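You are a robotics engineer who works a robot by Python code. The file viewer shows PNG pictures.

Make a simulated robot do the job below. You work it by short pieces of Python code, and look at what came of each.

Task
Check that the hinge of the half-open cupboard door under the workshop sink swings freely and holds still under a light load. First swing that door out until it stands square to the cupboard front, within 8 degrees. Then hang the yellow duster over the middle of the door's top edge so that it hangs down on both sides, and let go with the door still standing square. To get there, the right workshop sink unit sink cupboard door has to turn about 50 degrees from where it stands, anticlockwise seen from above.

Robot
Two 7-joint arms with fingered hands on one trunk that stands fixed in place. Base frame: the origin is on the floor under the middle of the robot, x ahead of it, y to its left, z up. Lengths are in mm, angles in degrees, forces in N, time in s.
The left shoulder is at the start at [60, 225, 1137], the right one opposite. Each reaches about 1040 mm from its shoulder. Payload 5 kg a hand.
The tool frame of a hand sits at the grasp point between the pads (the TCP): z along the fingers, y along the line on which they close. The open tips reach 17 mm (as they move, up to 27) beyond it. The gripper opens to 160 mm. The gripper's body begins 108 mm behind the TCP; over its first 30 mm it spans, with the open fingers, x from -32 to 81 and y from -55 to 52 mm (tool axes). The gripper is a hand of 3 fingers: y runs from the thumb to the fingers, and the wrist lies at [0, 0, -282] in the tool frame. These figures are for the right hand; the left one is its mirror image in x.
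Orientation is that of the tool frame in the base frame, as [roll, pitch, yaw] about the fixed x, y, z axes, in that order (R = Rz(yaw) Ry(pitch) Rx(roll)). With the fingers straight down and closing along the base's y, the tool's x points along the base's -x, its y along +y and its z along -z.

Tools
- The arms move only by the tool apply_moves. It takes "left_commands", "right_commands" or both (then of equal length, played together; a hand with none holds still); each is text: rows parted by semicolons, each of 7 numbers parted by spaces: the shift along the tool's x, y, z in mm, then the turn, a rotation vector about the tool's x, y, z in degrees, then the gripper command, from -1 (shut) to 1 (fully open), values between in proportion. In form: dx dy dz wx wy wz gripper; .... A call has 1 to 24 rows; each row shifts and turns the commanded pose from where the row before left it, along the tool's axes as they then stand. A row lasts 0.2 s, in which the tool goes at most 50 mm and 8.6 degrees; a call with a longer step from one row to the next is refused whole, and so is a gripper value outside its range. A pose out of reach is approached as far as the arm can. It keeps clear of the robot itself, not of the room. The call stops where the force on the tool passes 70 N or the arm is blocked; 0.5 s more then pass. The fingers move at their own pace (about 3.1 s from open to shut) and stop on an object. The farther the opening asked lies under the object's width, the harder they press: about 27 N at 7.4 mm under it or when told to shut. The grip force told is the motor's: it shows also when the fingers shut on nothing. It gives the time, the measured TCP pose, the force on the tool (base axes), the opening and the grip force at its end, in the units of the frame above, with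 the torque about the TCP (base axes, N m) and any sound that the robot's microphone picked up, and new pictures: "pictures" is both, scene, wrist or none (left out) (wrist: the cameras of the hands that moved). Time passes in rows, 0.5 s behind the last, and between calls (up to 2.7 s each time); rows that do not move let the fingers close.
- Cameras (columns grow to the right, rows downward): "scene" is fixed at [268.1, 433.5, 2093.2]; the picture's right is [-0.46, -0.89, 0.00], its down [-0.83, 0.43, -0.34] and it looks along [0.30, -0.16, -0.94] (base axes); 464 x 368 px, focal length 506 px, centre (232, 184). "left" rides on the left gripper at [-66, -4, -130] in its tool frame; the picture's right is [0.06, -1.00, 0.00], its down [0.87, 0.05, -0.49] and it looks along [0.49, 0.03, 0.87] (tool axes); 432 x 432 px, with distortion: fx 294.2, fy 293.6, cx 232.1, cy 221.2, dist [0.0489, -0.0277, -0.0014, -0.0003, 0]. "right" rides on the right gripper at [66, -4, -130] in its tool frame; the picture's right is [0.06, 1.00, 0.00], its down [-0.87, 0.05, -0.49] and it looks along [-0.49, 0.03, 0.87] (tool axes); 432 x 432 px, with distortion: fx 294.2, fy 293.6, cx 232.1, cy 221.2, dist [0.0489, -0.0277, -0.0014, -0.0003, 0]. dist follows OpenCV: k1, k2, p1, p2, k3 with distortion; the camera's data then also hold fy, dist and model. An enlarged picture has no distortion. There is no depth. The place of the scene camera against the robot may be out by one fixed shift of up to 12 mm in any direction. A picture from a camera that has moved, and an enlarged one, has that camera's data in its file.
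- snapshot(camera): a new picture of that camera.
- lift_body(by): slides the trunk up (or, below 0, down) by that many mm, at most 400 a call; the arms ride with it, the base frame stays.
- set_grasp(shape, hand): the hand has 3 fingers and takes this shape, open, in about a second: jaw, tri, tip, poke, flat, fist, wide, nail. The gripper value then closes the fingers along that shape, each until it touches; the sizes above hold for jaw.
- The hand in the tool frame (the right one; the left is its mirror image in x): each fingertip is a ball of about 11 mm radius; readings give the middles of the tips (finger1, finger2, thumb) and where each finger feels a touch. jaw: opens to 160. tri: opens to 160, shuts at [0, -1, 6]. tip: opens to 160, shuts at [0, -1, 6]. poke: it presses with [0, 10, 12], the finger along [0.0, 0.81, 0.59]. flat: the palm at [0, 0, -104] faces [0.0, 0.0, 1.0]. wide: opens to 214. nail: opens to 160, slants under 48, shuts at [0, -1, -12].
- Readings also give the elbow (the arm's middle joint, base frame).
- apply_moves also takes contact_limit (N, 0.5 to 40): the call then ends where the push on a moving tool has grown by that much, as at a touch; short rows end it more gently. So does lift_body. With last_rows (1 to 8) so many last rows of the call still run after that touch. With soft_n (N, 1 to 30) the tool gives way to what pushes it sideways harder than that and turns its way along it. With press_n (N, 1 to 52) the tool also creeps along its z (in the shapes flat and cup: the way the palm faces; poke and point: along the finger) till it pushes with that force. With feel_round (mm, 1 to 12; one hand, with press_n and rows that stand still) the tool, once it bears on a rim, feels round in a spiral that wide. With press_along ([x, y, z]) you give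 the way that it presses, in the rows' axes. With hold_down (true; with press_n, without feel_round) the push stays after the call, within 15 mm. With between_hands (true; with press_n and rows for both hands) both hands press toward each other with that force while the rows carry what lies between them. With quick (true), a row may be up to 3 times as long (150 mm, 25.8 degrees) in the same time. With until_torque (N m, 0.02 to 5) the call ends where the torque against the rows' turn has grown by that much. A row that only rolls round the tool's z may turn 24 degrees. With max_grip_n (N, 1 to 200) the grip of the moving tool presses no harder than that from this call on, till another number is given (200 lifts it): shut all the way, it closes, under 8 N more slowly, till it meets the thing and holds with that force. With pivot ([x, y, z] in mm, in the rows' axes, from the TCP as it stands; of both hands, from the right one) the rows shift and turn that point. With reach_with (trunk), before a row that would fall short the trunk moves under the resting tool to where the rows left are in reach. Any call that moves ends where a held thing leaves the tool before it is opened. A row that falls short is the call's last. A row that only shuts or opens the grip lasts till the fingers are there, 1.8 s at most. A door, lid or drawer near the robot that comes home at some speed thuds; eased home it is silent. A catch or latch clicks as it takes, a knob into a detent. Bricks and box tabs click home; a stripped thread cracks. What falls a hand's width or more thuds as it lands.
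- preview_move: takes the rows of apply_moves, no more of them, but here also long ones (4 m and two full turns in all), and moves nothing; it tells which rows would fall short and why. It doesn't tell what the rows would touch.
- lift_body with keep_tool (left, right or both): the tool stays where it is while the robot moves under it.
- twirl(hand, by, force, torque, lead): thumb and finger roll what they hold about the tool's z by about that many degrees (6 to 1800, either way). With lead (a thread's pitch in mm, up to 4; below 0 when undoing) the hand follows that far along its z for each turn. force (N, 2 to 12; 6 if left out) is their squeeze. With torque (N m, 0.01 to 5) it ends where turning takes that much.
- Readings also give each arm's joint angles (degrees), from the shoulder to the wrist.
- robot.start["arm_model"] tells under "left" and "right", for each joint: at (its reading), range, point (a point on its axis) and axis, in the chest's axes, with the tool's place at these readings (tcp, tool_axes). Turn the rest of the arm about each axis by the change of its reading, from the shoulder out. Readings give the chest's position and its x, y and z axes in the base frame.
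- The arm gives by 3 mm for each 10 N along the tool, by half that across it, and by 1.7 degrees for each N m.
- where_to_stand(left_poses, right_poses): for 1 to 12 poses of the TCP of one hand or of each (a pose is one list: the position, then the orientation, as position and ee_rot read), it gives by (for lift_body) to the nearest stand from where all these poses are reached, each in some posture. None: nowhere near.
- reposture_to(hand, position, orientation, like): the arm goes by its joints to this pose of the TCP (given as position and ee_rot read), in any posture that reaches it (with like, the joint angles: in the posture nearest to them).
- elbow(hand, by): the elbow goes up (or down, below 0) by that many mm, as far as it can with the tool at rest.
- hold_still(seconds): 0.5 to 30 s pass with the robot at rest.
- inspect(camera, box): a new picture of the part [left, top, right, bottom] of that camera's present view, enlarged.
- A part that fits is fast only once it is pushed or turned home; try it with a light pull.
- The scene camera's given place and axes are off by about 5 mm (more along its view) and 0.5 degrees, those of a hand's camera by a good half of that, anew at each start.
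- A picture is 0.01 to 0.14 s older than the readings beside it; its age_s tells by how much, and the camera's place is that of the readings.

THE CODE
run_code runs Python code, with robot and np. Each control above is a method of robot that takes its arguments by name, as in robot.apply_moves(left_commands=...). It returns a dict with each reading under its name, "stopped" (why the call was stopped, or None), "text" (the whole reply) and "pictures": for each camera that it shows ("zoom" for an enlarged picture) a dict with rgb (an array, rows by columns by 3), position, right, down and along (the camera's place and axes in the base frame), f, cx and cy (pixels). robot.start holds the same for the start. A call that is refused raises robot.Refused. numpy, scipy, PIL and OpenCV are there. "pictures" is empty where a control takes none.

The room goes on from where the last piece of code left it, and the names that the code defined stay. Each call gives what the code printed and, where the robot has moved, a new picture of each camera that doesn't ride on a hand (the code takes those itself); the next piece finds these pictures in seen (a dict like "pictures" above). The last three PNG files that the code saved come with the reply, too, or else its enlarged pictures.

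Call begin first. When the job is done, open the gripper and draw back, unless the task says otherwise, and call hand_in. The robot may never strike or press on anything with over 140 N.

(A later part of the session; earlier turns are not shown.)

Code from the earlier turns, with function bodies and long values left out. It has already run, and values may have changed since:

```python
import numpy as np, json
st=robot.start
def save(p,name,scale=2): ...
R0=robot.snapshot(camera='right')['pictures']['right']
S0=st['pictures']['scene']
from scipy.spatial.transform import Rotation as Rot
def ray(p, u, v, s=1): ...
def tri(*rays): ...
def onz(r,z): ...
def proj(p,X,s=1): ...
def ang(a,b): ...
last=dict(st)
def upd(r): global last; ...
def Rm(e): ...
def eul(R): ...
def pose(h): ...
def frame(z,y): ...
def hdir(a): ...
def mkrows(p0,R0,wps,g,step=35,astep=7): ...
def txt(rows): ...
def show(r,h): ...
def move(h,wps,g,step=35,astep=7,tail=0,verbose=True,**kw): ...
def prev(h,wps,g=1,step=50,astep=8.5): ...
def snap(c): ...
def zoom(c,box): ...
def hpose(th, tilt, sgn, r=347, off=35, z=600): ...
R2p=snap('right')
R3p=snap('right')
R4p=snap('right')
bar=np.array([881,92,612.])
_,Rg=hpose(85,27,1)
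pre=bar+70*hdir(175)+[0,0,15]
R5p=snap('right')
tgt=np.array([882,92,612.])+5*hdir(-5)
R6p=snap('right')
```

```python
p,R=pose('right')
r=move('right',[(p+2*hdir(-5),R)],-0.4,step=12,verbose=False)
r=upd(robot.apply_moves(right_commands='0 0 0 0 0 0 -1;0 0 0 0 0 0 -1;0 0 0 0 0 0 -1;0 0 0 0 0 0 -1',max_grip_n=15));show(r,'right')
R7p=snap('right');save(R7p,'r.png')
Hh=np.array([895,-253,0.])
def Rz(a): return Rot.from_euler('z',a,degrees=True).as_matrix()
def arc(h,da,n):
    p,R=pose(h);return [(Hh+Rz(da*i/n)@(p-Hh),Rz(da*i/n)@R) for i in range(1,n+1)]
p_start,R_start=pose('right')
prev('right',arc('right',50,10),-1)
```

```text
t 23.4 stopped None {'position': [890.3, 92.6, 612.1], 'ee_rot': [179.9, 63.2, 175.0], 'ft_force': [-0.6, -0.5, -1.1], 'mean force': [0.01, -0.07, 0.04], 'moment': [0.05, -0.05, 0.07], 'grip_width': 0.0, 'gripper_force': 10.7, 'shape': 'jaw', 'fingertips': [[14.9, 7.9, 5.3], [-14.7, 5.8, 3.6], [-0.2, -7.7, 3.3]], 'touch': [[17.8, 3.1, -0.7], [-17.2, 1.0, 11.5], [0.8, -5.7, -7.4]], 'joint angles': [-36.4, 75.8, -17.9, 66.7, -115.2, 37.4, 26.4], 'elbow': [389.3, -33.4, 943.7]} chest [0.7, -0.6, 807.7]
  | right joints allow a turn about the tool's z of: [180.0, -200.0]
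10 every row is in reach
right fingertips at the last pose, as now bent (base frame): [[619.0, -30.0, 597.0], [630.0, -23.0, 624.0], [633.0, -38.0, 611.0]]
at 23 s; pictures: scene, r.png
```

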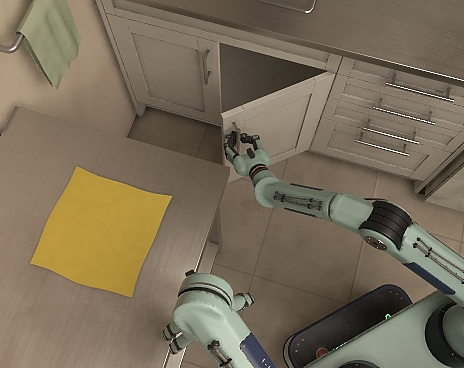

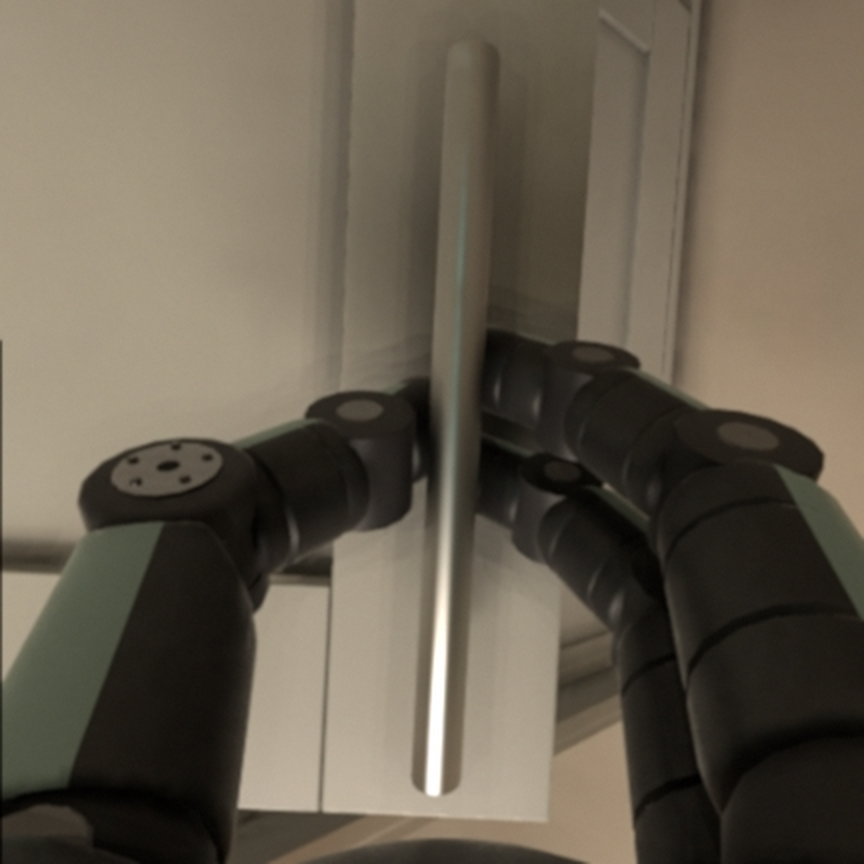

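```python
r=move('right',arc('right',12,12),-1,tail=3,contact_limit=20)
R8p=snap('right');save(R8p,'r.png')
```

```text
t 27.0 stopped None {'position': [818.0, 82.7, 614.0], 'ee_rot': [179.7, 63.1, -173.5], 'ft_force': [-0.5, 0.1, -0.1], 'mean force': [-0.15, 0.19, 0.1], 'moment': [0.04, -0.1, 0.05], 'grip_width': 0.0, 'gripper_force': 10.4, 'shape': 'jaw', 'fingertips': [[15.2, 8.1, 6.1], [-14.2, 3.2, 3.6], [-0.2, -7.7, 3.3]], 'touch': [[17.4, 2.8, -0.7], [-15.3, 0.1, 10.7], None], 'joint angles': [-35.5, 64.7, -14.9, 91.7, -152.3, 40.9, 52.8], 'elbow': [375.4, -75.6, 1010.5]} chest [-0.4, 0.9, 808.0]
  | right joints allow a turn about the tool's z of: [170.0, -270.0]
at 27 s; pictures: scene, r.png
```

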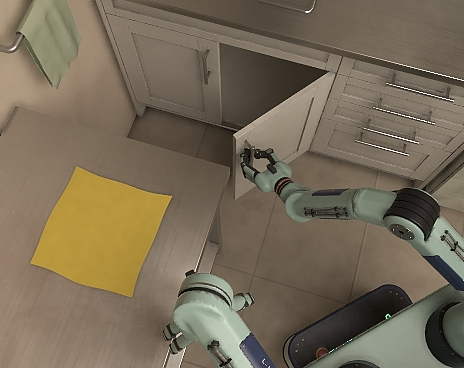

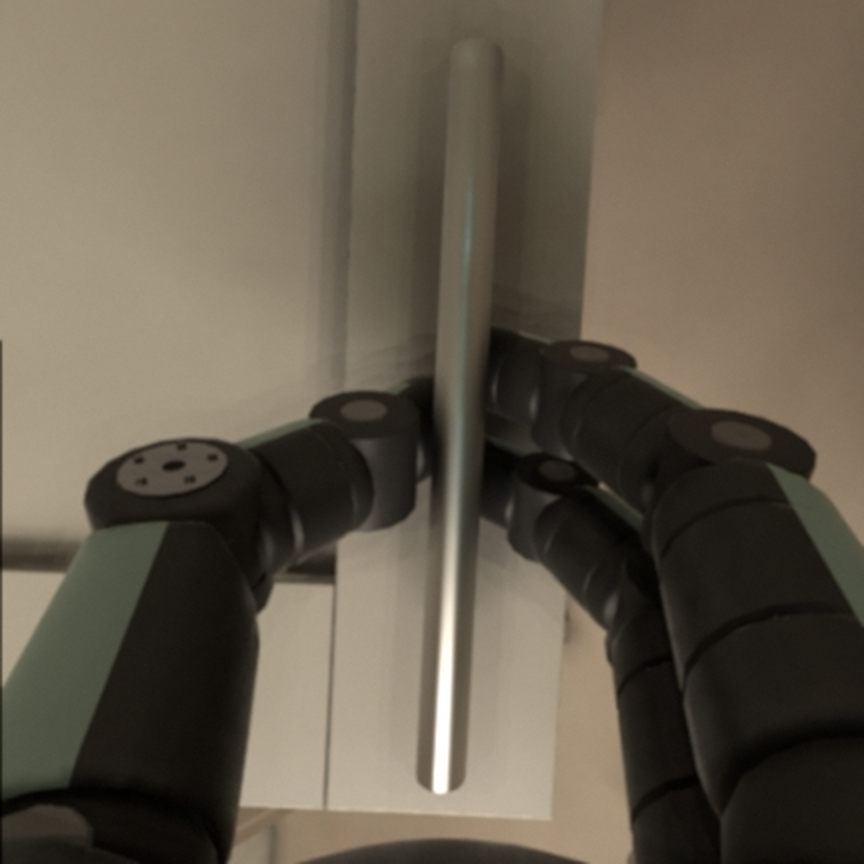

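```python
def arc_abs(a1,step=1.25):
    p,R=pose('right');a0=ang(Hh,p)-ang(Hh,p_start);n=max(1,int(np.ceil(abs(a1-a0)/step)))
    return [(Hh+Rz(a0+(a1-a0)*i/n)@(p_start-Hh),Rz(a0+(a1-a0)*i/n)@R_start) for i in range(1,n+1)]
for a in (22,32):
    r=move('right',arc_abs(a),-1,tail=3,contact_limit=15)
    if r['stopped'] or np.linalg.norm(r['right_mean force'])>8: break
R8p=snap('right');save(R8p,'r.png')
```

```text
t 29.7 stopped None {'position': [788.3, 76.5, 611.4], 'ee_rot': [-179.8, 63.5, -167.5], 'ft_force': [-0.1, -1.2, -0.5], 'moment': [0.05, -0.05, 0.03], 'grip_width': 0.0, 'gripper_force': 10.5, 'shape': 'jaw', 'fingertips': [[14.4, 7.0, 6.6], [-15.4, 2.8, 4.1], [0.3, -6.6, 4.0]], 'touch': [[16.8, 2.6, -0.2], [-15.3, -0.9, 9.8], None], 'joint angles': [-20.3, 59.7, 4.2, 100.2, -164.2, 51.4, 39.0], 'elbow': [404.6, -161.0, 1009.3]} chest [0.1, 0.9, 805.9]
  | right hand out of reach, approached as far as the arm can: row 5 (row 5: joint 5 at its end (1 is at the shoulder); short by 7.0 mm and 1.0 degrees)
  | right joints allow a turn about the tool's z of: [150.0, -220.0]
Traceback (most recent call last):
  File "code13", line 7, in <module>
    if r['stopped'] or np.linalg.norm(r['right_mean force'])>8: break
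                                      ~^^^^^^^^^^^^^^^^^^^^
KeyError: 'right_mean force'
at 30 s; pictures: scene
```

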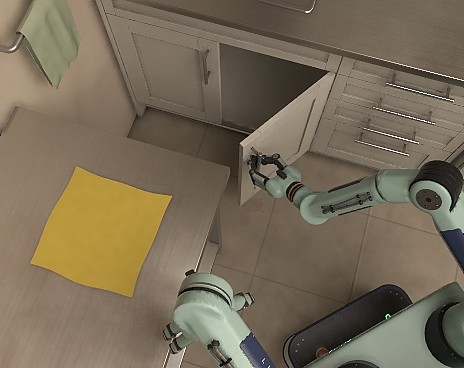

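```python
def arc_free(a1,yaw1,step=1.25):
    p,R=pose('right');a0=ang(Hh,p)-ang(Hh,p_start);n=max(1,int(np.ceil(abs(a1-a0)/step)))
    y0=Rot.from_matrix(R@R_start.T).as_rotvec()[2]*180/np.pi
    return [(Hh+Rz(a0+(a1-a0)*i/n)@(p_start-Hh),Rz(y0+(yaw1-y0)*i/n)@R_start) for i in range(1,n+1)]
print(ang(Hh,pose('right')[0])-ang(Hh,p_start))
for y in (10,17,25,35,50):
    print(y);prev('right',arc_free(50,y,2),-1)
```

```text
17.164048493435033
10
17 right hand would fall short: row 3, 4, 5, 6, 9, 10, 11, 12, 13, 14, 15, 16, 17 (row 3: joint 5 at its end (1 is at the shoulder); short by 12.0 mm and 0.0 degrees; another posture of the arm reaches the last pose; with reach_with the robot looks for a place from which the rows are in reach)
right fingertips at the last pose, as now bent (base frame): [[625.0, -28.0, 597.0], [636.0, -31.0, 625.0], [630.0, -41.0, 612.0]]
17
17 right hand would fall short: row 2, 3, 4, 5, 6, 7, 8, 9, 10, 11, 12, 13, 14, 15, 16, 17 (row 2: joint 5 at its end (1 is at the shoulder); short by 12.0 mm and 0.0 degrees; another posture of the arm reaches the last pose; with reach_with the robot looks for a place from which the rows are in reach)
right fingertips at the last pose, as now bent (base frame): [[624.0, -28.0, 597.0], [636.0, -30.0, 625.0], [631.0, -41.0, 612.0]]
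25
17 right hand would fall short: row 1, 2, 3, 4, 5, 6, 7, 8, 9, 10, 11, 12, 13, 14, 15, 16, 17 (row 1: joint 5 at its end (1 is at the shoulder); short by 6.0 mm and 0.0 degrees; another posture of the arm reaches the last pose; with reach_with the robot looks for a place from which the rows are in reach)
right fingertips at the last pose, as now bent (base frame): [[623.0, -28.0, 597.0], [635.0, -28.0, 625.0], [632.0, -40.0, 612.0]]
35
17 right hand would fall short: row 2, 3, 4, 5, 6, 7, 8, 10, 11, 12, 13, 14, 15, 16, 17 (row 2: joint 5 at its end (1 is at the shoulder); short by 12.0 mm and 2.0 degrees; another posture of the arm reaches the last pose; with reach_with the robot looks for a place from which the rows are in reach)
right fingertips at the last pose, as now bent (base frame): [[622.0, -29.0, 597.0], [634.0, -27.0, 625.0], [633.0, -39.0, 612.0]]
50
17 right hand would fall short: row 1, 2, 3, 4, 5, 6, 7, 8, 9, 10, 11, 12, 13, 14, 15, 16, 17 (row 1: joint 5 at its end (1 is at the shoulder); short by 10.0 mm and 2.0 degrees; another posture of the arm reaches the last pose; with reach_with the robot looks for a place from which the rows are in reach)
right fingertips at the last pose, as now bent (base frame): [[621.0, -29.0, 597.0], [632.0, -24.0, 625.0], [634.0, -36.0, 612.0]]
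at 30 s; pictures: scene
```

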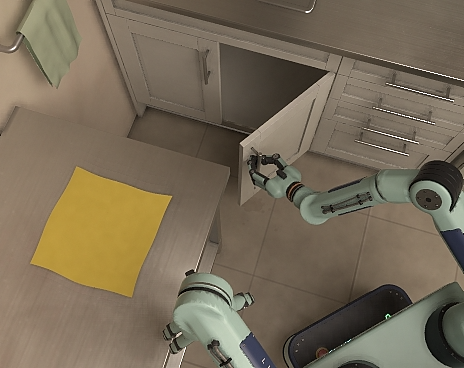

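```python
from scipy.optimize import least_squares
AM=st['arm_model']
def fk(h,q,chest=None,full=False):
    m=AM[h];R=np.eye(3);t=np.zeros(3);pts=[]
    c=np.array(last['chest position'] if chest is None else chest,float)
    for i in range(7):
        a=np.array(m['axis'][i]);a=a/np.linalg.norm(a);pt=np.array(m['point'][i])
        pts.append(R@pt+t+c)
        Ri=Rot.from_rotvec(a*np.radians(q[i]-m['at'][i])).as_matrix()
        t=R@(pt-Ri@pt)+t;R=R@Ri
    p=R@np.array(m['tcp'])+t+c;Rt=R@np.array(m['tool_axes']).T
    return (p,Rt,pts) if full else (p,Rt)
print(fk('right',last['right_joint angles'])[0],eul(fk('right',last['right_joint angles'])[1]),last['right_position'],last['right_ee_rot'])
def ik(h,p,R,q0,chest=None,w=0.02,mar=3):
    rg=np.array(AM[h]['range']);lo,hi=rg[:,0]+mar,rg[:,1]-mar
    q0=np.clip(np.array(q0,float),lo+1e-3,hi-1e-3)
    def f(q):
        a,B=fk(h,q,chest);return np.r_[a-p,np.degrees(Rot.from_matrix(B.T@R).as_rotvec())*4,w*(q-q0)]
    s=least_squares(f,q0,bounds=(lo,hi),max_nfev=60);return s.x,np.linalg.norm(s.fun[:6])
rng=np.random.default_rng(0)
def sols(h,p,R,chest=None,n=25):
    rg=np.array(AM[h]['range']);out=[]
    for i in range(n):
        q,e=ik(h,p,R,rng.uniform(rg[:,0]*.7,rg[:,1]*.7),chest)
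        if e<1: out.append(q)
    return out
for a in (17,50):
    p,R=Hh+Rz(a)@(p_start-Hh),Rz(a)@R_start
    print(a)
    for q in sorted(sols('right',p,R),key=lambda q:q[2]): print(q,fk('right',q,full=True)[2][3])
```

```text
[787.7  76.4 612.1] [-179.8   63.4 -167.6] [788.3, 76.5, 611.4] [-179.8, 63.5, -167.5]
17
[-70.9 103.  -80.7  99.8 -14.7 -43.8  19. ] [223.8 143.4 837.5]
[-64.9  84.8 -62.4  99.8  -2.2 -35.4 -20. ] [261.9  97.5 942.8]
[-64.3  83.8 -61.1  99.8 161.   35.1 139.3] [264.9  93.1 948.4]
[-59.4  76.5 -51.8  99.8   8.7 -34.1 -42.7] [288.1  57.3 983.9]
[-48.9  67.  -35.2  99.8  24.3 -36.5 -72.5] [ 328.1  -11.2 1019.7]
[-46.6  65.6 -31.8  99.8  26.9 -37.4 -77.3] [ 335.5  -24.7 1023.3]
[-44.5  64.5 -28.8  99.8  29.  -38.3 -81.5] [ 342.2  -37.2 1025.7]
[-40.9  62.9 -23.7  99.8  32.2 -40.  -87.9] [ 352.8  -57.4 1028. ]
[-36.3  61.4 -17.4  99.8  35.5 -42.2 -95. ] [ 365.3  -81.7 1028.2]
[ -32.3   60.4  -12.    99.8   37.9  -44.3 -100.4] [ 375.4 -102.1 1026.1]
[ -18.5   59.9    6.6   99.8   43.8  -51.9 -116.3] [ 406.5 -168.5 1005.1]
[ -11.2   61.2   16.4   99.8   45.7  -56.3 -123.6] [ 420.6 -201.3  985.6]
[  -6.1   62.8   23.5   99.8   46.7  -59.6 -128.7] [ 429.9 -224.4  967.3]
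[117.4 -81.  122.2  99.8   2.3 -34.5 -29.9] [273.   80.9 962.4]
[121.7 -75.2 130.1  99.8  10.6 -34.1 -46.5] [292.8  49.7 989.6]
50
[ -56.7   93.8  -80.9  129.4   11.1 -125.8   10.7] [311.9  81.8 882.6]
[ -52.7   78.1  -70.6  129.4   -5.7 -109.4  -12.9] [328.9  26.7 972.4]
[-46.2  64.7 -59.3 129.4 -17.2 -94.1 -31.8] [ 341.6  -46.7 1034.2]
[-38.8  55.9 -48.9 129.4 109.   82.8  87.4] [ 348.7 -111.5 1064.5]
[-29.3  48.9 -36.8 129.4 -27.6 -72.3 -57.2] [ 353.1 -177.1 1079.4]
[-24.2  46.4 -30.6 129.4 -28.8 -67.9 -62.6] [ 354.4 -206.6 1081.4]
[-23.1  45.9 -29.2 129.4 114.4  66.9  79.7] [ 354.6 -213.  1081.5]
[-21.1  45.2 -26.8 129.4 115.1  65.3  78.8] [ 354.9 -223.5 1081.4]
[-17.7  44.  -22.7 129.4 -29.8 -62.7 -69. ] [ 355.2 -241.  1080.6]
[-10.2  42.4 -14.  129.4 -30.1 -57.5 -75.9] [ 355.4 -276.  1075.9]
[ -3.8  41.6  -6.5 129.4 -29.8 -53.4 -81.7] [ 355.1 -304.  1069.3]
[ 10.6  41.9  10.1 129.4 -27.1 -45.1 -96. ] [ 352.9 -362.6 1046.5]
[  19.7   43.6   20.8  129.4  -23.2  -40.1 -107. ] [ 350.2 -398.8 1025.1]
[ 28.3  46.6  31.1 129.4 144.9  35.7  41.4] [ 346.5 -433.8  997.5]
[  38.1   52.2   43.2  129.4   -3.7  -31.8 -141.6] [ 340.  -474.9  952.6]
[ 38.5  52.6  43.8 129.4 161.   31.7  21.1] [ 339.6 -476.8  949.9]
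[ 52.6  69.5  63.8 129.4  33.6 -35.1 169. ] [ 319.9 -532.   825.9]
[ 52.6  69.5  63.8 129.4  33.6 -35.2 169. ] [ 319.9 -532.   825.8]
[  53.9   72.2   66.1  129.4 -161.    36.9  -35.3] [ 316.8 -535.3  806.8]
[ 54.7  73.9  67.4 129.4  40.2 -38.  160.8] [ 314.8 -536.7  795.4]
[ 58.1  83.6  74.4 129.4  51.3 -45.8 147. ] [ 303.4 -536.4  728.6]
at 30 s; pictures: none, as the robot has not moved
```

```python
q0=np.array(last['right_joint angles'])
for yaw in (-5,10,20):
  for tilt in (35,45,55):
    q=q0.copy();out=[]
    for k,a in enumerate(np.linspace(17,50,8)):
        f=min(1,k/5)
        p=Hh+Rz(a)@(p_start-Hh);R=hpose(85+17+(yaw-17)*f,27+(tilt-27)*f,1)[1]
        q,e=ik('right',p,R,q,mar=0);out.append((round(q[4]),round(e,1)))
    print(yaw,tilt,[o[0] for o in out],max(o[1] for o in out),q,fk('right',q,full=True)[2][3])
```

```text
-5 35 [-163, -157, -152, -147, -142, -138, -141, -144] 0.0 [ -28.    48.2    3.5  126.5 -143.5   70.1   41.1] [ 346.1 -160.4 1083.3]
-5 45 [-163, -154, -144, -136, -128, -121, -124, -128] 0.0 [ -24.8   44.1    6.   122.5 -127.7   57.    31.1] [ 337.2 -189.2 1097.1]
-5 55 [-163, -149, -136, -123, -112, -102, -105, -108] 0.0 [ -20.8   42.     8.9  116.8 -107.9   48.9   13.9] [ 335.8 -212.8 1100.3]
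10 35 [-163, -161, -159, -158, -156, -155, -159, -162] 0.0 [ -20.7   44.1    3.4  132.4 -162.2   63.2   43.6] [ 346.7 -209.4 1089.6]
10 45 [-163, -157, -152, -146, -140, -134, -138, -143] 0.0 [ -20.4   40.2    4.2  127.3 -142.6   45.9   34.5] [ 329.6 -223.7 1106.2]
10 55 [-163, -153, -142, -131, -117, -104, -109, -114] 0.0 [ -20.2   38.5    4.1  120.5 -113.8   34.3   12.2] [ 322.3 -230.  1112.6]
20 35 [-163, -164, -164, -164, -164, -164, -164, -164] 10.0 [  14.4   48.8   38.7  132.7 -164.    67.4   11.2] [ 378.  -359.9 1013.9]
20 45 [-163, -160, -157, -153, -149, -145, -149, -154] 0.0 [ -15.6   38.1    4.3  128.7 -153.7   38.5   36.6] [ 327.2 -251.1 1107.1]
20 55 [-163, -156, -147, -137, -123, -103, -112, -119] 0.0 [ -20.4   36.8   -0.2  121.6 -118.8   23.7   12.3] [ 314.9 -237.4 1118.5]
at 30 s; pictures: none, as the robot has not moved
```

```python
r=upd(robot.apply_moves(right_commands='0 0 0 0 0 0 -0.35;0 0 0 0 0 0 -0.35'));show(r,'right')
p,R=pose('right');p17=p.copy()
w=[(p+55*hdir(192)+[0,0,15],hpose(85+9,36,1)[1]),(np.array([600,-30,700.]),hpose(85,55,1)[1])]
prev('right',w,-0.35,step=15,astep=3)
```

```text
t 32.6 stopped None {'position': [788.2, 76.7, 611.3], 'ee_rot': [-179.6, 63.3, -167.4], 'ft_force': [0.1, -0.2, 0.7], 'mean force': [0.09, -0.25, -0.78], 'moment': [0.02, 0.0, 0.02], 'grip_width': 52.5, 'gripper_force': 0.1, 'shape': 'jaw', 'fingertips': [[14.7, 35.7, 5.8], [-15.1, 35.7, 5.5], [-0.2, -37.2, 5.4]], 'joint angles': [-20.4, 59.7, 4.2, 100.1, -163.9, 51.2, 38.9], 'elbow': [401.7, -159.2, 1010.4]} chest [-0.1, 0.9, 805.9]
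  | right joints allow a turn about the tool's z of: [150.0, -210.0]
18 every row is in reach
right fingertips at the last pose, as now bent (base frame): [[593.0, 6.0, 688.0], [618.0, 4.0, 705.0], [599.0, -69.0, 697.0]]
at 33 s; pictures: scene
```

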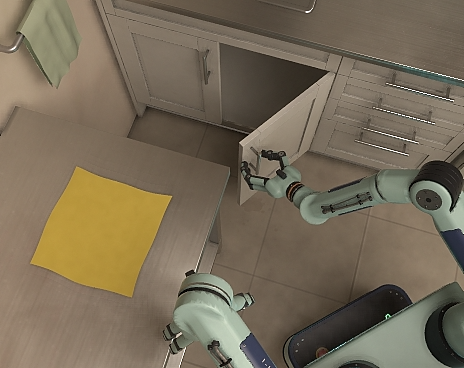

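```python
r=move('right',w,-0.35,step=15,astep=3,tail=2)
q0=np.array(last['right_joint angles'])
pT=np.array([620,0,680.]);RT=hpose(85+10,42,1)[1]
qT,e=ik('right',pT,RT,[-25,50,0,120,35,-60,-110]);print(qT,e)
for t in np.linspace(0,1,11):
    a,B,pts=fk('right',q0+(qT-q0)*t,full=True);print(a,'wrist',pts[5],'elbow',pts[3],'cam',a+B@[66,-4,-130])
```

```text
t 36.8 stopped None {'position': [598.2, -31.4, 700.5], 'ee_rot': [-179.9, 34.8, 175.3], 'ft_force': [0.1, 0.2, 0.1], 'mean force': [-0.09, -0.36, -0.08], 'moment': [0.05, 0.04, 0.01], 'grip_width': 52.2, 'gripper_force': 0.0, 'shape': 'jaw', 'fingertips': [[14.7, 35.7, 5.8], [-15.1, 35.7, 5.5], [-0.2, -37.2, 5.4]], 'joint angles': [-25.7, 29.8, 8.1, 119.5, -92.6, 46.6, -2.5], 'elbow': [267.2, -237.3, 1153.0]} chest [-0.2, 0.8, 805.9]
  | right joints allow a turn about the tool's z of: [170.0, -170.0]
[ -32.    34.5   -0.8  126.4   71.5  -43.2 -127.3] 0.01601302049637206
[598.  -29.5 701. ] wrist [437.5 -15.7 932.2] elbow [ 267.3 -237.5 1151.7] cam [469.7 -22.7 770. ]
[557.1   4.1 672. ] wrist [435.2 -15.5 925.4] elbow [ 268.8 -234.  1150.9] cam [441.6  -9.6 760. ]
[525.2  42.6 658.7] wrist [432.9 -15.3 918.6] elbow [ 270.3 -230.5 1150.1] cam [421.5   7.  755. ]
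[506.9  81.  658.4] wrist [430.4 -15.3 912. ] elbow [ 271.7 -227.  1149.3] cam [410.6  25.3 752.7]
[504.4 113.6 666.8] wrist [427.9 -15.4 905.4] elbow [ 273.1 -223.4 1148.5] cam [409.1  42.7 751.5]
[516.8 135.  679. ] wrist [425.3 -15.6 899. ] elbow [ 274.4 -219.8 1147.6] cam [416.6  56.4 750.1]
[540.5 141.1 690.5] wrist [422.7 -15.9 892.7] elbow [ 275.6 -216.1 1146.8] cam [431.2  63.1 747.4]
[569.6 129.6 697.4] wrist [419.9 -16.3 886.4] elbow [ 276.7 -212.4 1146. ] cam [449.7  59.8 742.5]
[597.  100.4 697.8] wrist [417.1 -16.9 880.3] elbow [ 277.8 -208.7 1145.1] cam [467.4  45.  735.2]
[615.8  55.7 691.5] wrist [414.3 -17.5 874.4] elbow [ 278.9 -205.  1144.3] cam [479.1  18.7 726.4]
[620.  -0. 680.] wrist [411.3 -18.3 868.5] elbow [ 279.8 -201.2 1143.4] cam [480.1 -16.3 717.9]
at 37 s; pictures: scene
```

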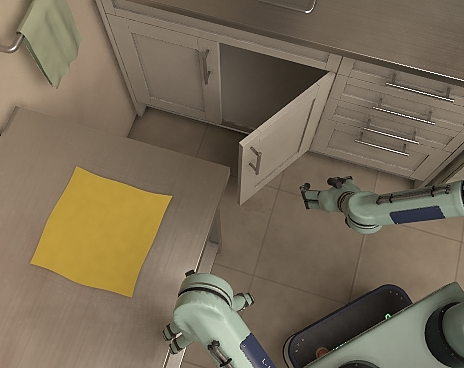

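```python
r=upd(robot.reposture_to(hand='right',position=[float(x) for x in pT],orientation=[float(x) for x in eul(RT)],like=[float(x) for x in qT]));show(r,'right')
Rg=Rz(17.2)@R_start;pg=Hh+Rz(17.2)@(p_start-Hh)
pre=pg+65*hdir(192)+[0,0,10]
prev('right',[(pre,Rg),(pg,Rg)]+[(Hh+Rz(a)@(p_start-Hh),Rz(a)@R_start) for a in np.linspace(21,51,7)],-0.35)
```

```text
t 43.4 stopped None {'position': [621.0, 0.2, 680.8], 'ee_rot': [-179.9, 47.9, -174.9], 'ft_force': [-0.3, 0.0, -0.4], 'moment': [-0.02, 0.01, 0.04], 'grip_width': 52.2, 'gripper_force': 0.1, 'shape': 'jaw', 'fingertips': [[14.7, 35.7, 5.8], [-15.1, 35.7, 5.5], [-0.2, -37.2, 5.4]], 'joint angles': [-34.6, 34.7, -3.7, 126.3, 70.6, -41.6, -126.5], 'elbow': [274.8, -193.7, 1147.8]} chest [-0.5, -0.2, 806.8]
12 every row is in reach
right fingertips at the last pose, as now bent (base frame): [[596.0, -15.0, 595.0], [605.0, -5.0, 622.0], [653.0, -62.0, 609.0]]
at 43 s; pictures: scene
```

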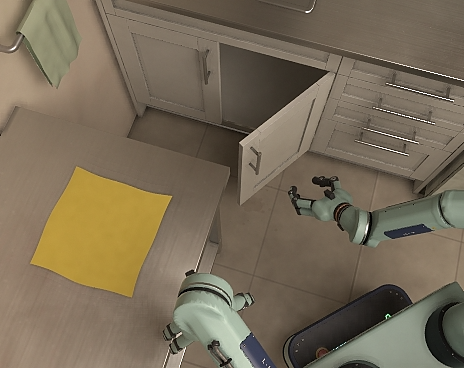

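```python
r=move('right',[(pre,Rg)],-0.35,step=20,astep=4,tail=2)
R9p=snap('right');save(R9p,'r.png')
for z in (698.4,532.8): print(proj(R9p,Hh+Rz(17.2)@(np.array([881,91.7,z])-Hh),2))
```

```text
t 45.3 stopped None {'position': [724.0, 63.8, 621.2], 'ee_rot': [180.0, 63.2, -168.1], 'ft_force': [0.3, 0.0, -0.2], 'mean force': [0.32, -0.01, 0.23], 'moment': [0.02, 0.03, -0.03], 'grip_width': 52.2, 'gripper_force': 0.0, 'shape': 'jaw', 'fingertips': [[14.7, 35.7, 5.8], [-15.1, 35.7, 5.5], [-0.2, -37.2, 5.4]], 'joint angles': [-25.3, 54.5, 0.4, 113.1, 43.9, -58.3, -104.0], 'elbow': [380.9, -152.9, 1050.0]} chest [-0.6, -0.1, 806.8]
  | right joints allow a turn about the tool's z of: [350.0, -180.0]
[441.9 639.1]
[468.6 153.8]
at 45 s; pictures: scene, r.png
```

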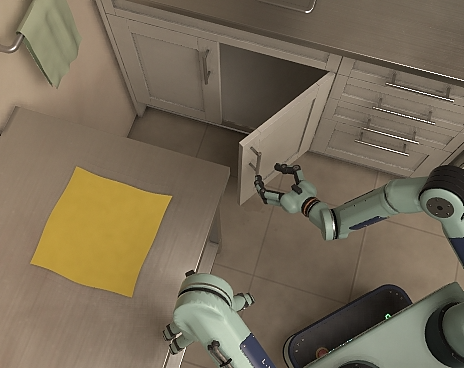

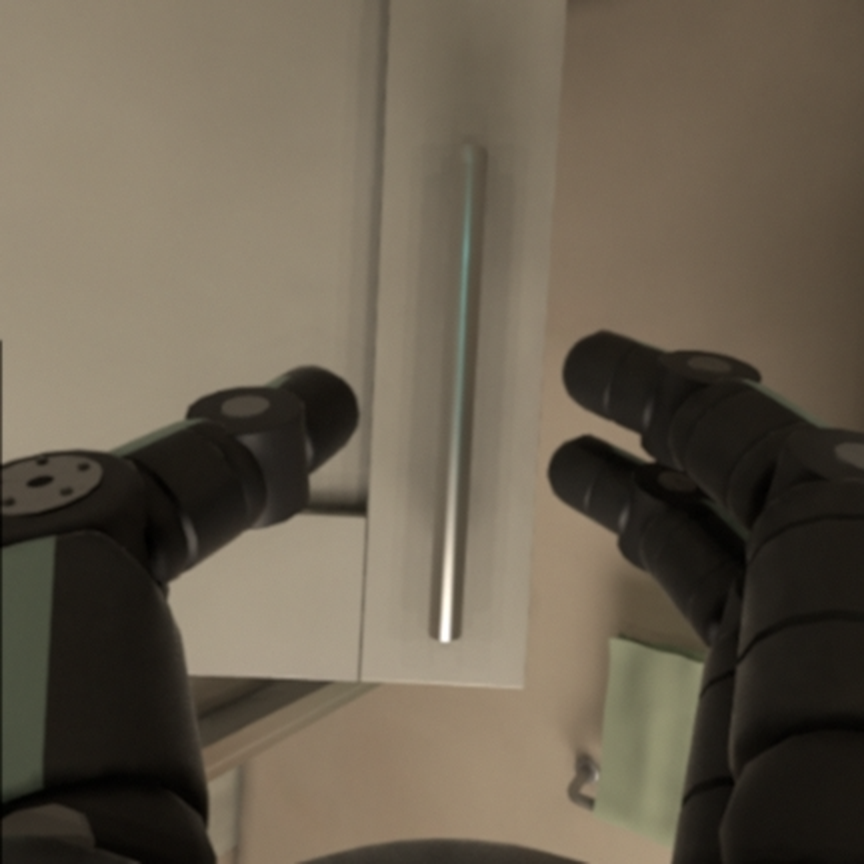

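```python
r=move('right',[(pg,Rg)],-0.35,step=12,tail=2,contact_limit=5)
if not r['stopped']:
    r=upd(robot.apply_moves(right_commands='0 0 0 0 0 0 -1;0 0 0 0 0 0 -1;0 0 0 0 0 0 -1;0 0 0 0 0 0 -1',max_grip_n=15));show(r,'right')
    for a in (26,35):
        r=move('right',arc_abs(a),-1,tail=3,contact_limit=15)
        if r['stopped'] or np.linalg.norm(r.get('right_mean force',[99]))>8: break
R8p=snap('right');save(R8p,'r.png')
```

```text
t 48.5 stopped None {'position': [788.3, 75.4, 612.5], 'ee_rot': [-179.9, 63.1, -167.3], 'ft_force': [-0.7, 1.1, -0.4], 'mean force': [0.14, 0.09, -0.46], 'moment': [-0.02, 0.02, 0.02], 'grip_width': 52.2, 'gripper_force': 0.1, 'shape': 'jaw', 'fingertips': [[14.7, 35.7, 5.8], [-15.1, 35.7, 5.5], [-0.2, -37.2, 5.4]], 'joint angles': [-23.8, 59.4, -0.8, 100.2, 40.9, -48.6, -110.1], 'elbow': [394.7, -144.2, 1016.1]} chest [0.7, -0.1, 807.2]
  | right joints allow a turn about the tool's z of: [360.0, -210.0]
t 52.0 stopped None {'position': [788.3, 75.8, 612.5], 'ee_rot': [179.8, 63.2, -167.6], 'ft_force': [1.3, 0.1, 0.5], 'mean force': [0.11, 0.1, 0.06], 'moment': [0.07, -0.04, 0.02], 'grip_width': 0.1, 'gripper_force': 12.2, 'shape': 'jaw', 'fingertips': [[14.8, 10.2, 5.8], [-15.8, 5.6, 5.1], [-0.1, -5.6, 2.9]], 'touch': [[18.3, 5.9, -0.9], [-15.8, 2.4, 11.1], [-1.6, -1.7, -4.6]], 'joint angles': [-23.7, 59.4, -0.7, 100.3, 40.8, -48.8, -109.9], 'elbow': [394.7, -144.2, 1016.1]} chest [0.8, -0.1, 807.2]
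  | right joints allow a turn about the tool's z of: [360.0, -210.0]
t 54.9 stopped None {'position': [737.4, 54.7, 613.0], 'ee_rot': [179.2, 63.7, -159.6], 'ft_force': [0.0, 0.8, 1.1], 'mean force': [-0.46, 0.06, 1.26], 'moment': [0.1, 0.0, 0.01], 'grip_width': 0.1, 'gripper_force': 15.0, 'shape': 'jaw', 'fingertips': [[14.8, 8.7, 6.0], [-14.8, 4.8, 4.8], [0.4, -5.4, 3.0]], 'touch': [[17.8, 5.2, 0.1], [-15.2, 2.2, 10.1], None], 'joint angles': [-15.7, 53.9, 3.9, 112.5, 25.2, -52.6, -104.6], 'elbow': [393.6, -203.2, 1033.4]} chest [0.7, -0.1, 806.8]
  | right joints allow a turn about the tool's z of: [360.0, -200.0]
t 57.8 stopped None {'position': [694.4, 28.4, 614.4], 'ee_rot': [-179.6, 63.2, -149.7], 'ft_force': [-0.7, 0.7, 2.9], 'mean force': [-1.37, 1.49, 2.71], 'moment': [0.18, -0.05, 0.02], 'grip_width': 0.1, 'gripper_force': 14.5, 'shape': 'jaw', 'fingertips': [[14.3, 9.8, 6.3], [-15.0, 5.4, 4.0], [0.4, -5.4, 3.0]], 'touch': [[16.9, 5.8, 0.3], [-14.7, 1.0, 11.2], None], 'joint angles': [-8.4, 49.0, 5.6, 121.2, 9.3, -51.8, -102.1], 'elbow': [382.7, -256.9, 1043.9]} chest [0.6, -0.1, 806.8]
  | right joints allow a turn about the tool's z of: [360.0, -200.0]
at 58 s; pictures: scene, r.png
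```

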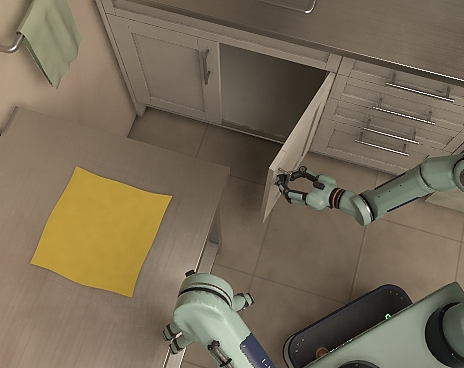

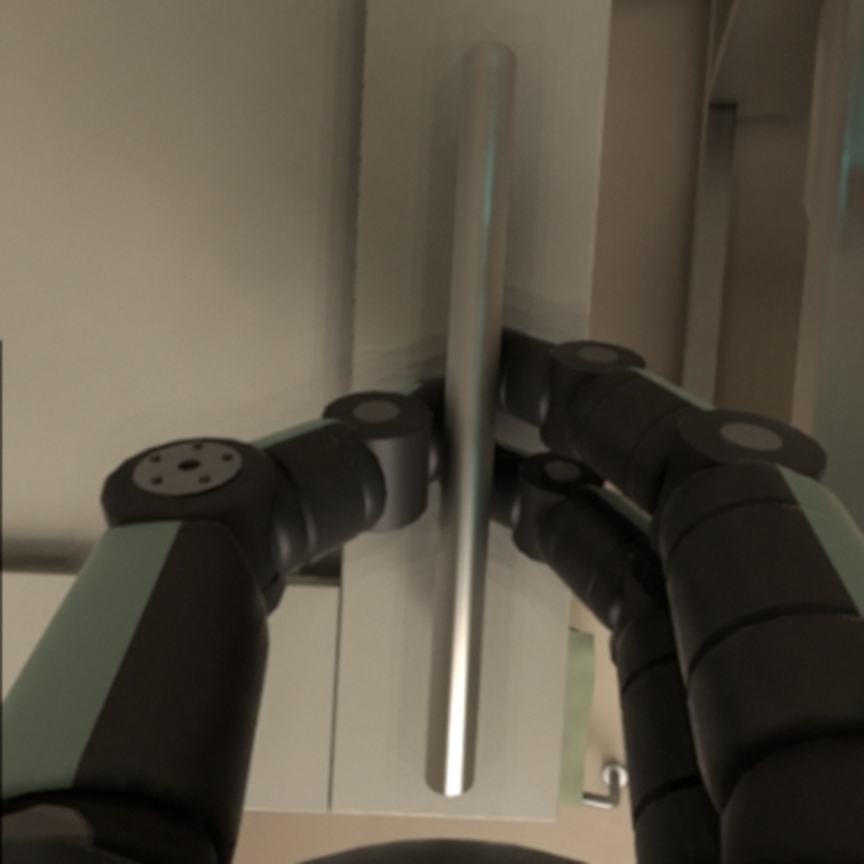

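```python
def arc_abs2(a1,dr,step=1.0):
    w=arc_abs(a1,step);return [(p+dr*hdir(ang(Hh,p)),R) for p,R in w]
for a,dr in ((43,2.5),(49.5,3.5)):
    r=move('right',arc_abs2(a,dr),-1,tail=3,contact_limit=10)
    if r['stopped'] or np.linalg.norm(r.get('right_mean force',[99]))>8: break
R8p=snap('right');save(R8p,'r.png')
Z=zoom('scene',[230,50,370,250]);save(Z,'z.png',2)
```

```text
t 60.6 stopped None {'position': [653.9, -4.0, 611.6], 'ee_rot': [179.8, 63.1, -141.8], 'ft_force': [-0.1, 0.0, 5.6], 'mean force': [0.5, -0.49, 5.79], 'moment': [0.16, -0.07, 0.05], 'grip_width': 0.1, 'gripper_force': 14.8, 'shape': 'jaw', 'fingertips': [[15.7, 9.5, 5.7], [-15.0, 5.4, 4.0], [0.4, -5.4, 3.0]], 'touch': [[17.9, 4.3, -0.2], [-15.0, 0.7, 10.1], None], 'joint angles': [0.5, 44.9, 7.1, 127.2, -9.1, -49.6, -98.8], 'elbow': [372.0, -312.5, 1045.8]} chest [0.5, -0.2, 806.8]
  | right joints allow a turn about the tool's z of: [360.0, -210.0]
t 62.9 stopped None {'position': [626.7, -30.1, 611.9], 'ee_rot': [180.0, 63.1, -135.8], 'ft_force': [2.8, -1.1, 2.7], 'mean force': [1.75, -1.43, 3.39], 'moment': [0.14, -0.06, 0.01], 'grip_width': 0.1, 'gripper_force': 14.6, 'shape': 'jaw', 'fingertips': [[15.7, 9.5, 5.7], [-15.0, 5.4, 4.0], [0.4, -5.4, 3.0]], 'touch': [[17.4, 5.2, 0.4], [-15.3, 0.7, 10.2], None], 'joint angles': [8.1, 42.0, 8.6, 129.8, -24.2, -46.6, -96.0], 'elbow': [356.6, -349.2, 1047.5]} chest [0.2, -0.5, 806.0]
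  | right joints allow a turn about the tool's z of: [360.0, -220.0]
at 63 s; pictures: scene, r.png, z.png
```

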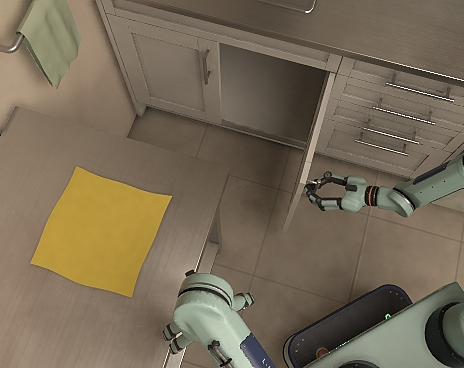

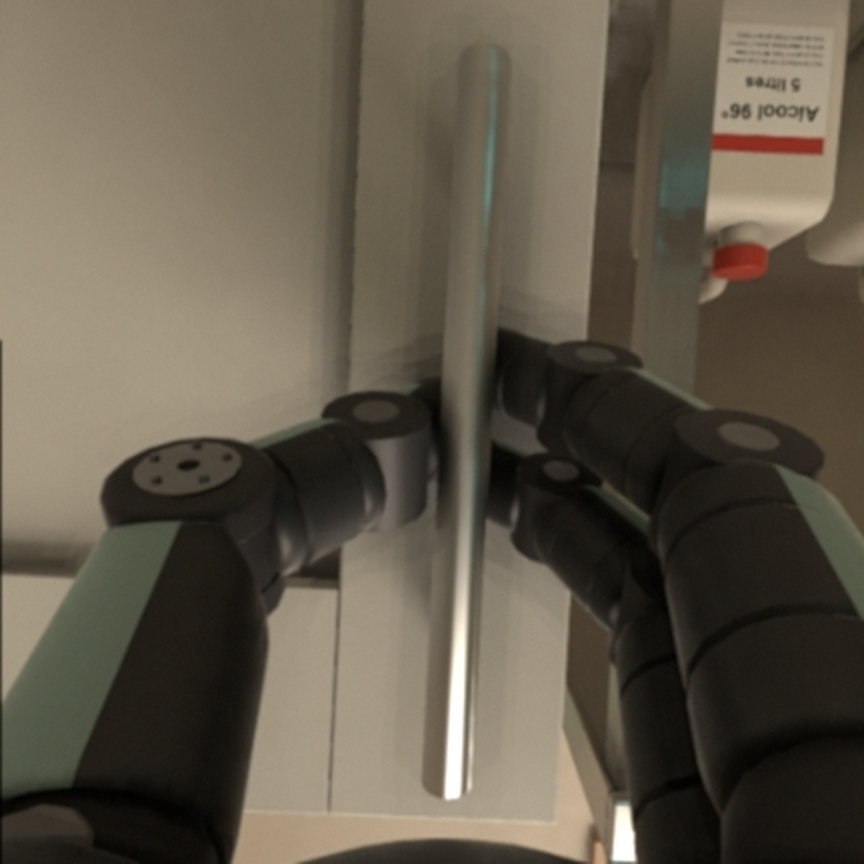

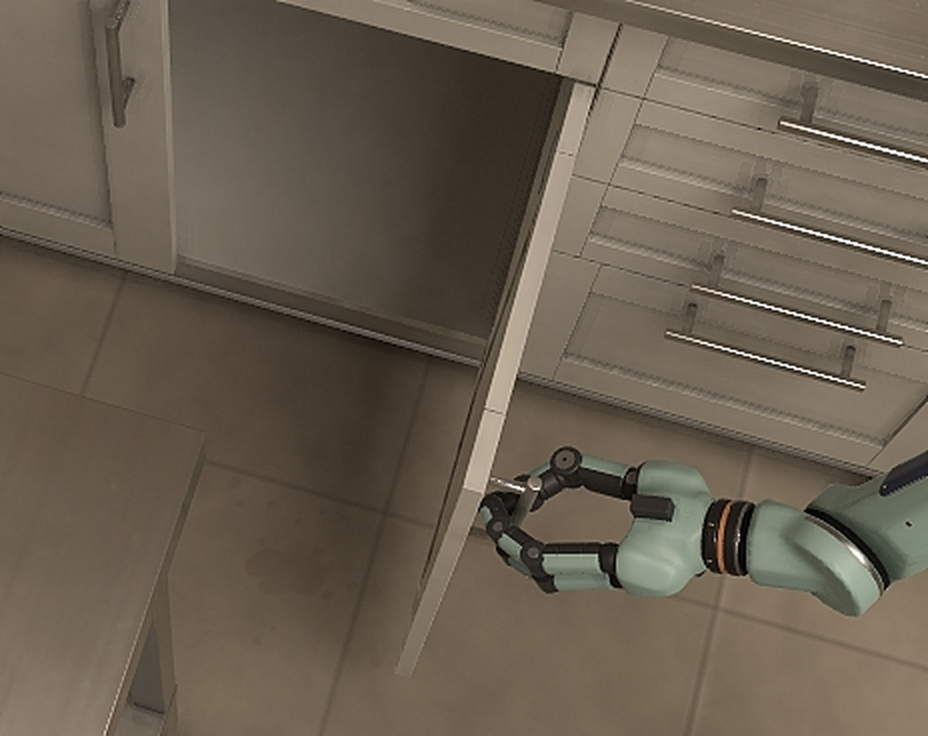

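```python
a=onz(ray(Z,594,87,2),734);b=onz(ray(Z,485,492,2),734);c=onz(ray(Z,575,82,2),734);d=onz(ray(Z,464,487,2),734)
print(a,b,c,d,ang(a,b),ang(c,d))
print('front',ang(onz(ray(Z,575,82,2),734),onz(ray(Z,278,2,2),734)))
r=upd(robot.apply_moves(right_commands='0 0 0 0 0 0 -0.35;0 0 0 0 0 0 -0.35'));show(r,'right')
p,R=pose('right')
w=[(p+45*hdir(225)+[0,0,20],R),(p+90*hdir(225)+[0,0,130],hpose(130,45,1)[1])]
prev('right',w,-0.35,step=15,astep=3)
```

```text
[ 881.1 -246.9  734. ] [609.3  18.6 734. ] [ 892.7 -235.2  734. ] [620.4  31.  734. ] 135.67172346256226 135.64322382521104
front 44.85937963292518
t 64.9 stopped None {'position': [626.1, -29.1, 611.4], 'ee_rot': [-180.0, 62.8, -135.7], 'ft_force': [-0.2, 0.1, 0.6], 'mean force': [0.45, -0.46, 0.87], 'moment': [-0.05, -0.01, 0.04], 'grip_width': 52.9, 'gripper_force': 0.2, 'shape': 'jaw', 'fingertips': [[15.1, 35.8, 5.6], [-15.1, 37.2, 6.1], [-0.1, -38.5, 5.4]], 'joint angles': [7.8, 42.0, 8.5, 129.8, -23.9, -46.5, -96.2], 'elbow': [357.3, -352.9, 1051.7]} chest [0.3, -0.5, 806.0]
  | right joints allow a turn about the tool's z of: [360.0, -220.0]
12 every row is in reach
right fingertips at the last pose, as now bent (base frame): [[535.0, -70.0, 726.0], [551.0, -55.0, 747.0], [590.0, -120.0, 737.0]]
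at 65 s; pictures: scene
```

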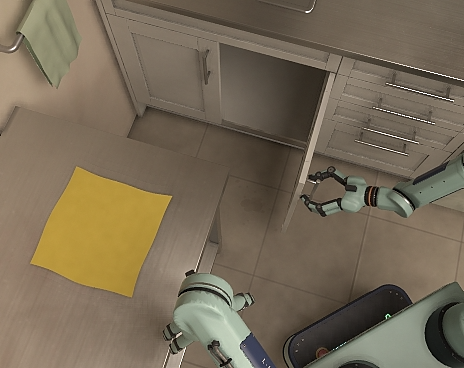

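```python
r=move('right',w,-0.35,step=15,astep=3,tail=2)
R10p=snap('right');save(R10p,'r.png')
r=upd(robot.lift_body(by=250));show(r,'right');show(r,'left')
R11p=snap('right');save(R11p,'r2.png')
S2=snap('scene');save(S2,'s.png',3)
```

```text
t 68.2 stopped None {'position': [562.8, -92.4, 740.2], 'ee_rot': [-180.0, 45.1, -140.0], 'ft_force': [-0.3, 0.2, 0.4], 'mean force': [-0.23, -0.37, 0.04], 'moment': [0.03, 0.03, 0.05], 'grip_width': 52.4, 'gripper_force': 0.1, 'shape': 'jaw', 'fingertips': [[15.1, 35.8, 5.6], [-15.1, 36.0, 6.8], [-0.1, -38.5, 5.4]], 'joint angles': [25.5, 13.3, 37.1, 133.1, -51.8, 3.0, -78.2], 'elbow': [179.6, -386.4, 1159.7]} chest [0.2, -0.4, 806.0]
  | right joints allow a turn about the tool's z of: [360.0, -120.0]
t 71.7 stopped None {'position': [563.3, -93.0, 990.4], 'ee_rot': [180.0, 45.0, -140.0], 'ft_force': [0.3, 0.1, -0.1], 'moment': [0.01, 0.03, 0.02], 'grip_width': 52.4, 'gripper_force': 0.1, 'shape': 'jaw', 'fingertips': [[15.1, 35.8, 5.6], [-15.1, 36.0, 6.8], [-0.1, -38.5, 5.4]], 'joint angles': [25.7, 13.5, 37.3, 133.0, -52.7, 2.9, -77.4], 'elbow': [183.1, -387.8, 1403.7]} chest [0.2, -0.1, 1056.5]
t 71.7 stopped None {'position': [380.7, 429.6, 1249.1], 'ee_rot': [180.0, 0.0, 180.0], 'ft_force': [0.1, 0.1, 0.0], 'moment': [-0.01, -0.02, 0.0], 'grip_width': 159.9, 'gripper_force': 0.1, 'shape': 'jaw', 'fingertips': [[-14.8, 91.6, 5.4], [14.6, 91.4, 6.4], [-0.1, -93.2, 5.3]], 'joint angles': [1.5, -7.6, -3.0, 85.3, -64.1, 124.3, 38.0], 'elbow': [44.1, 362.8, 1434.7]} chest [0.2, -0.1, 1056.5]
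at 72 s; pictures: scene, r.png, r2.png, s.png
```

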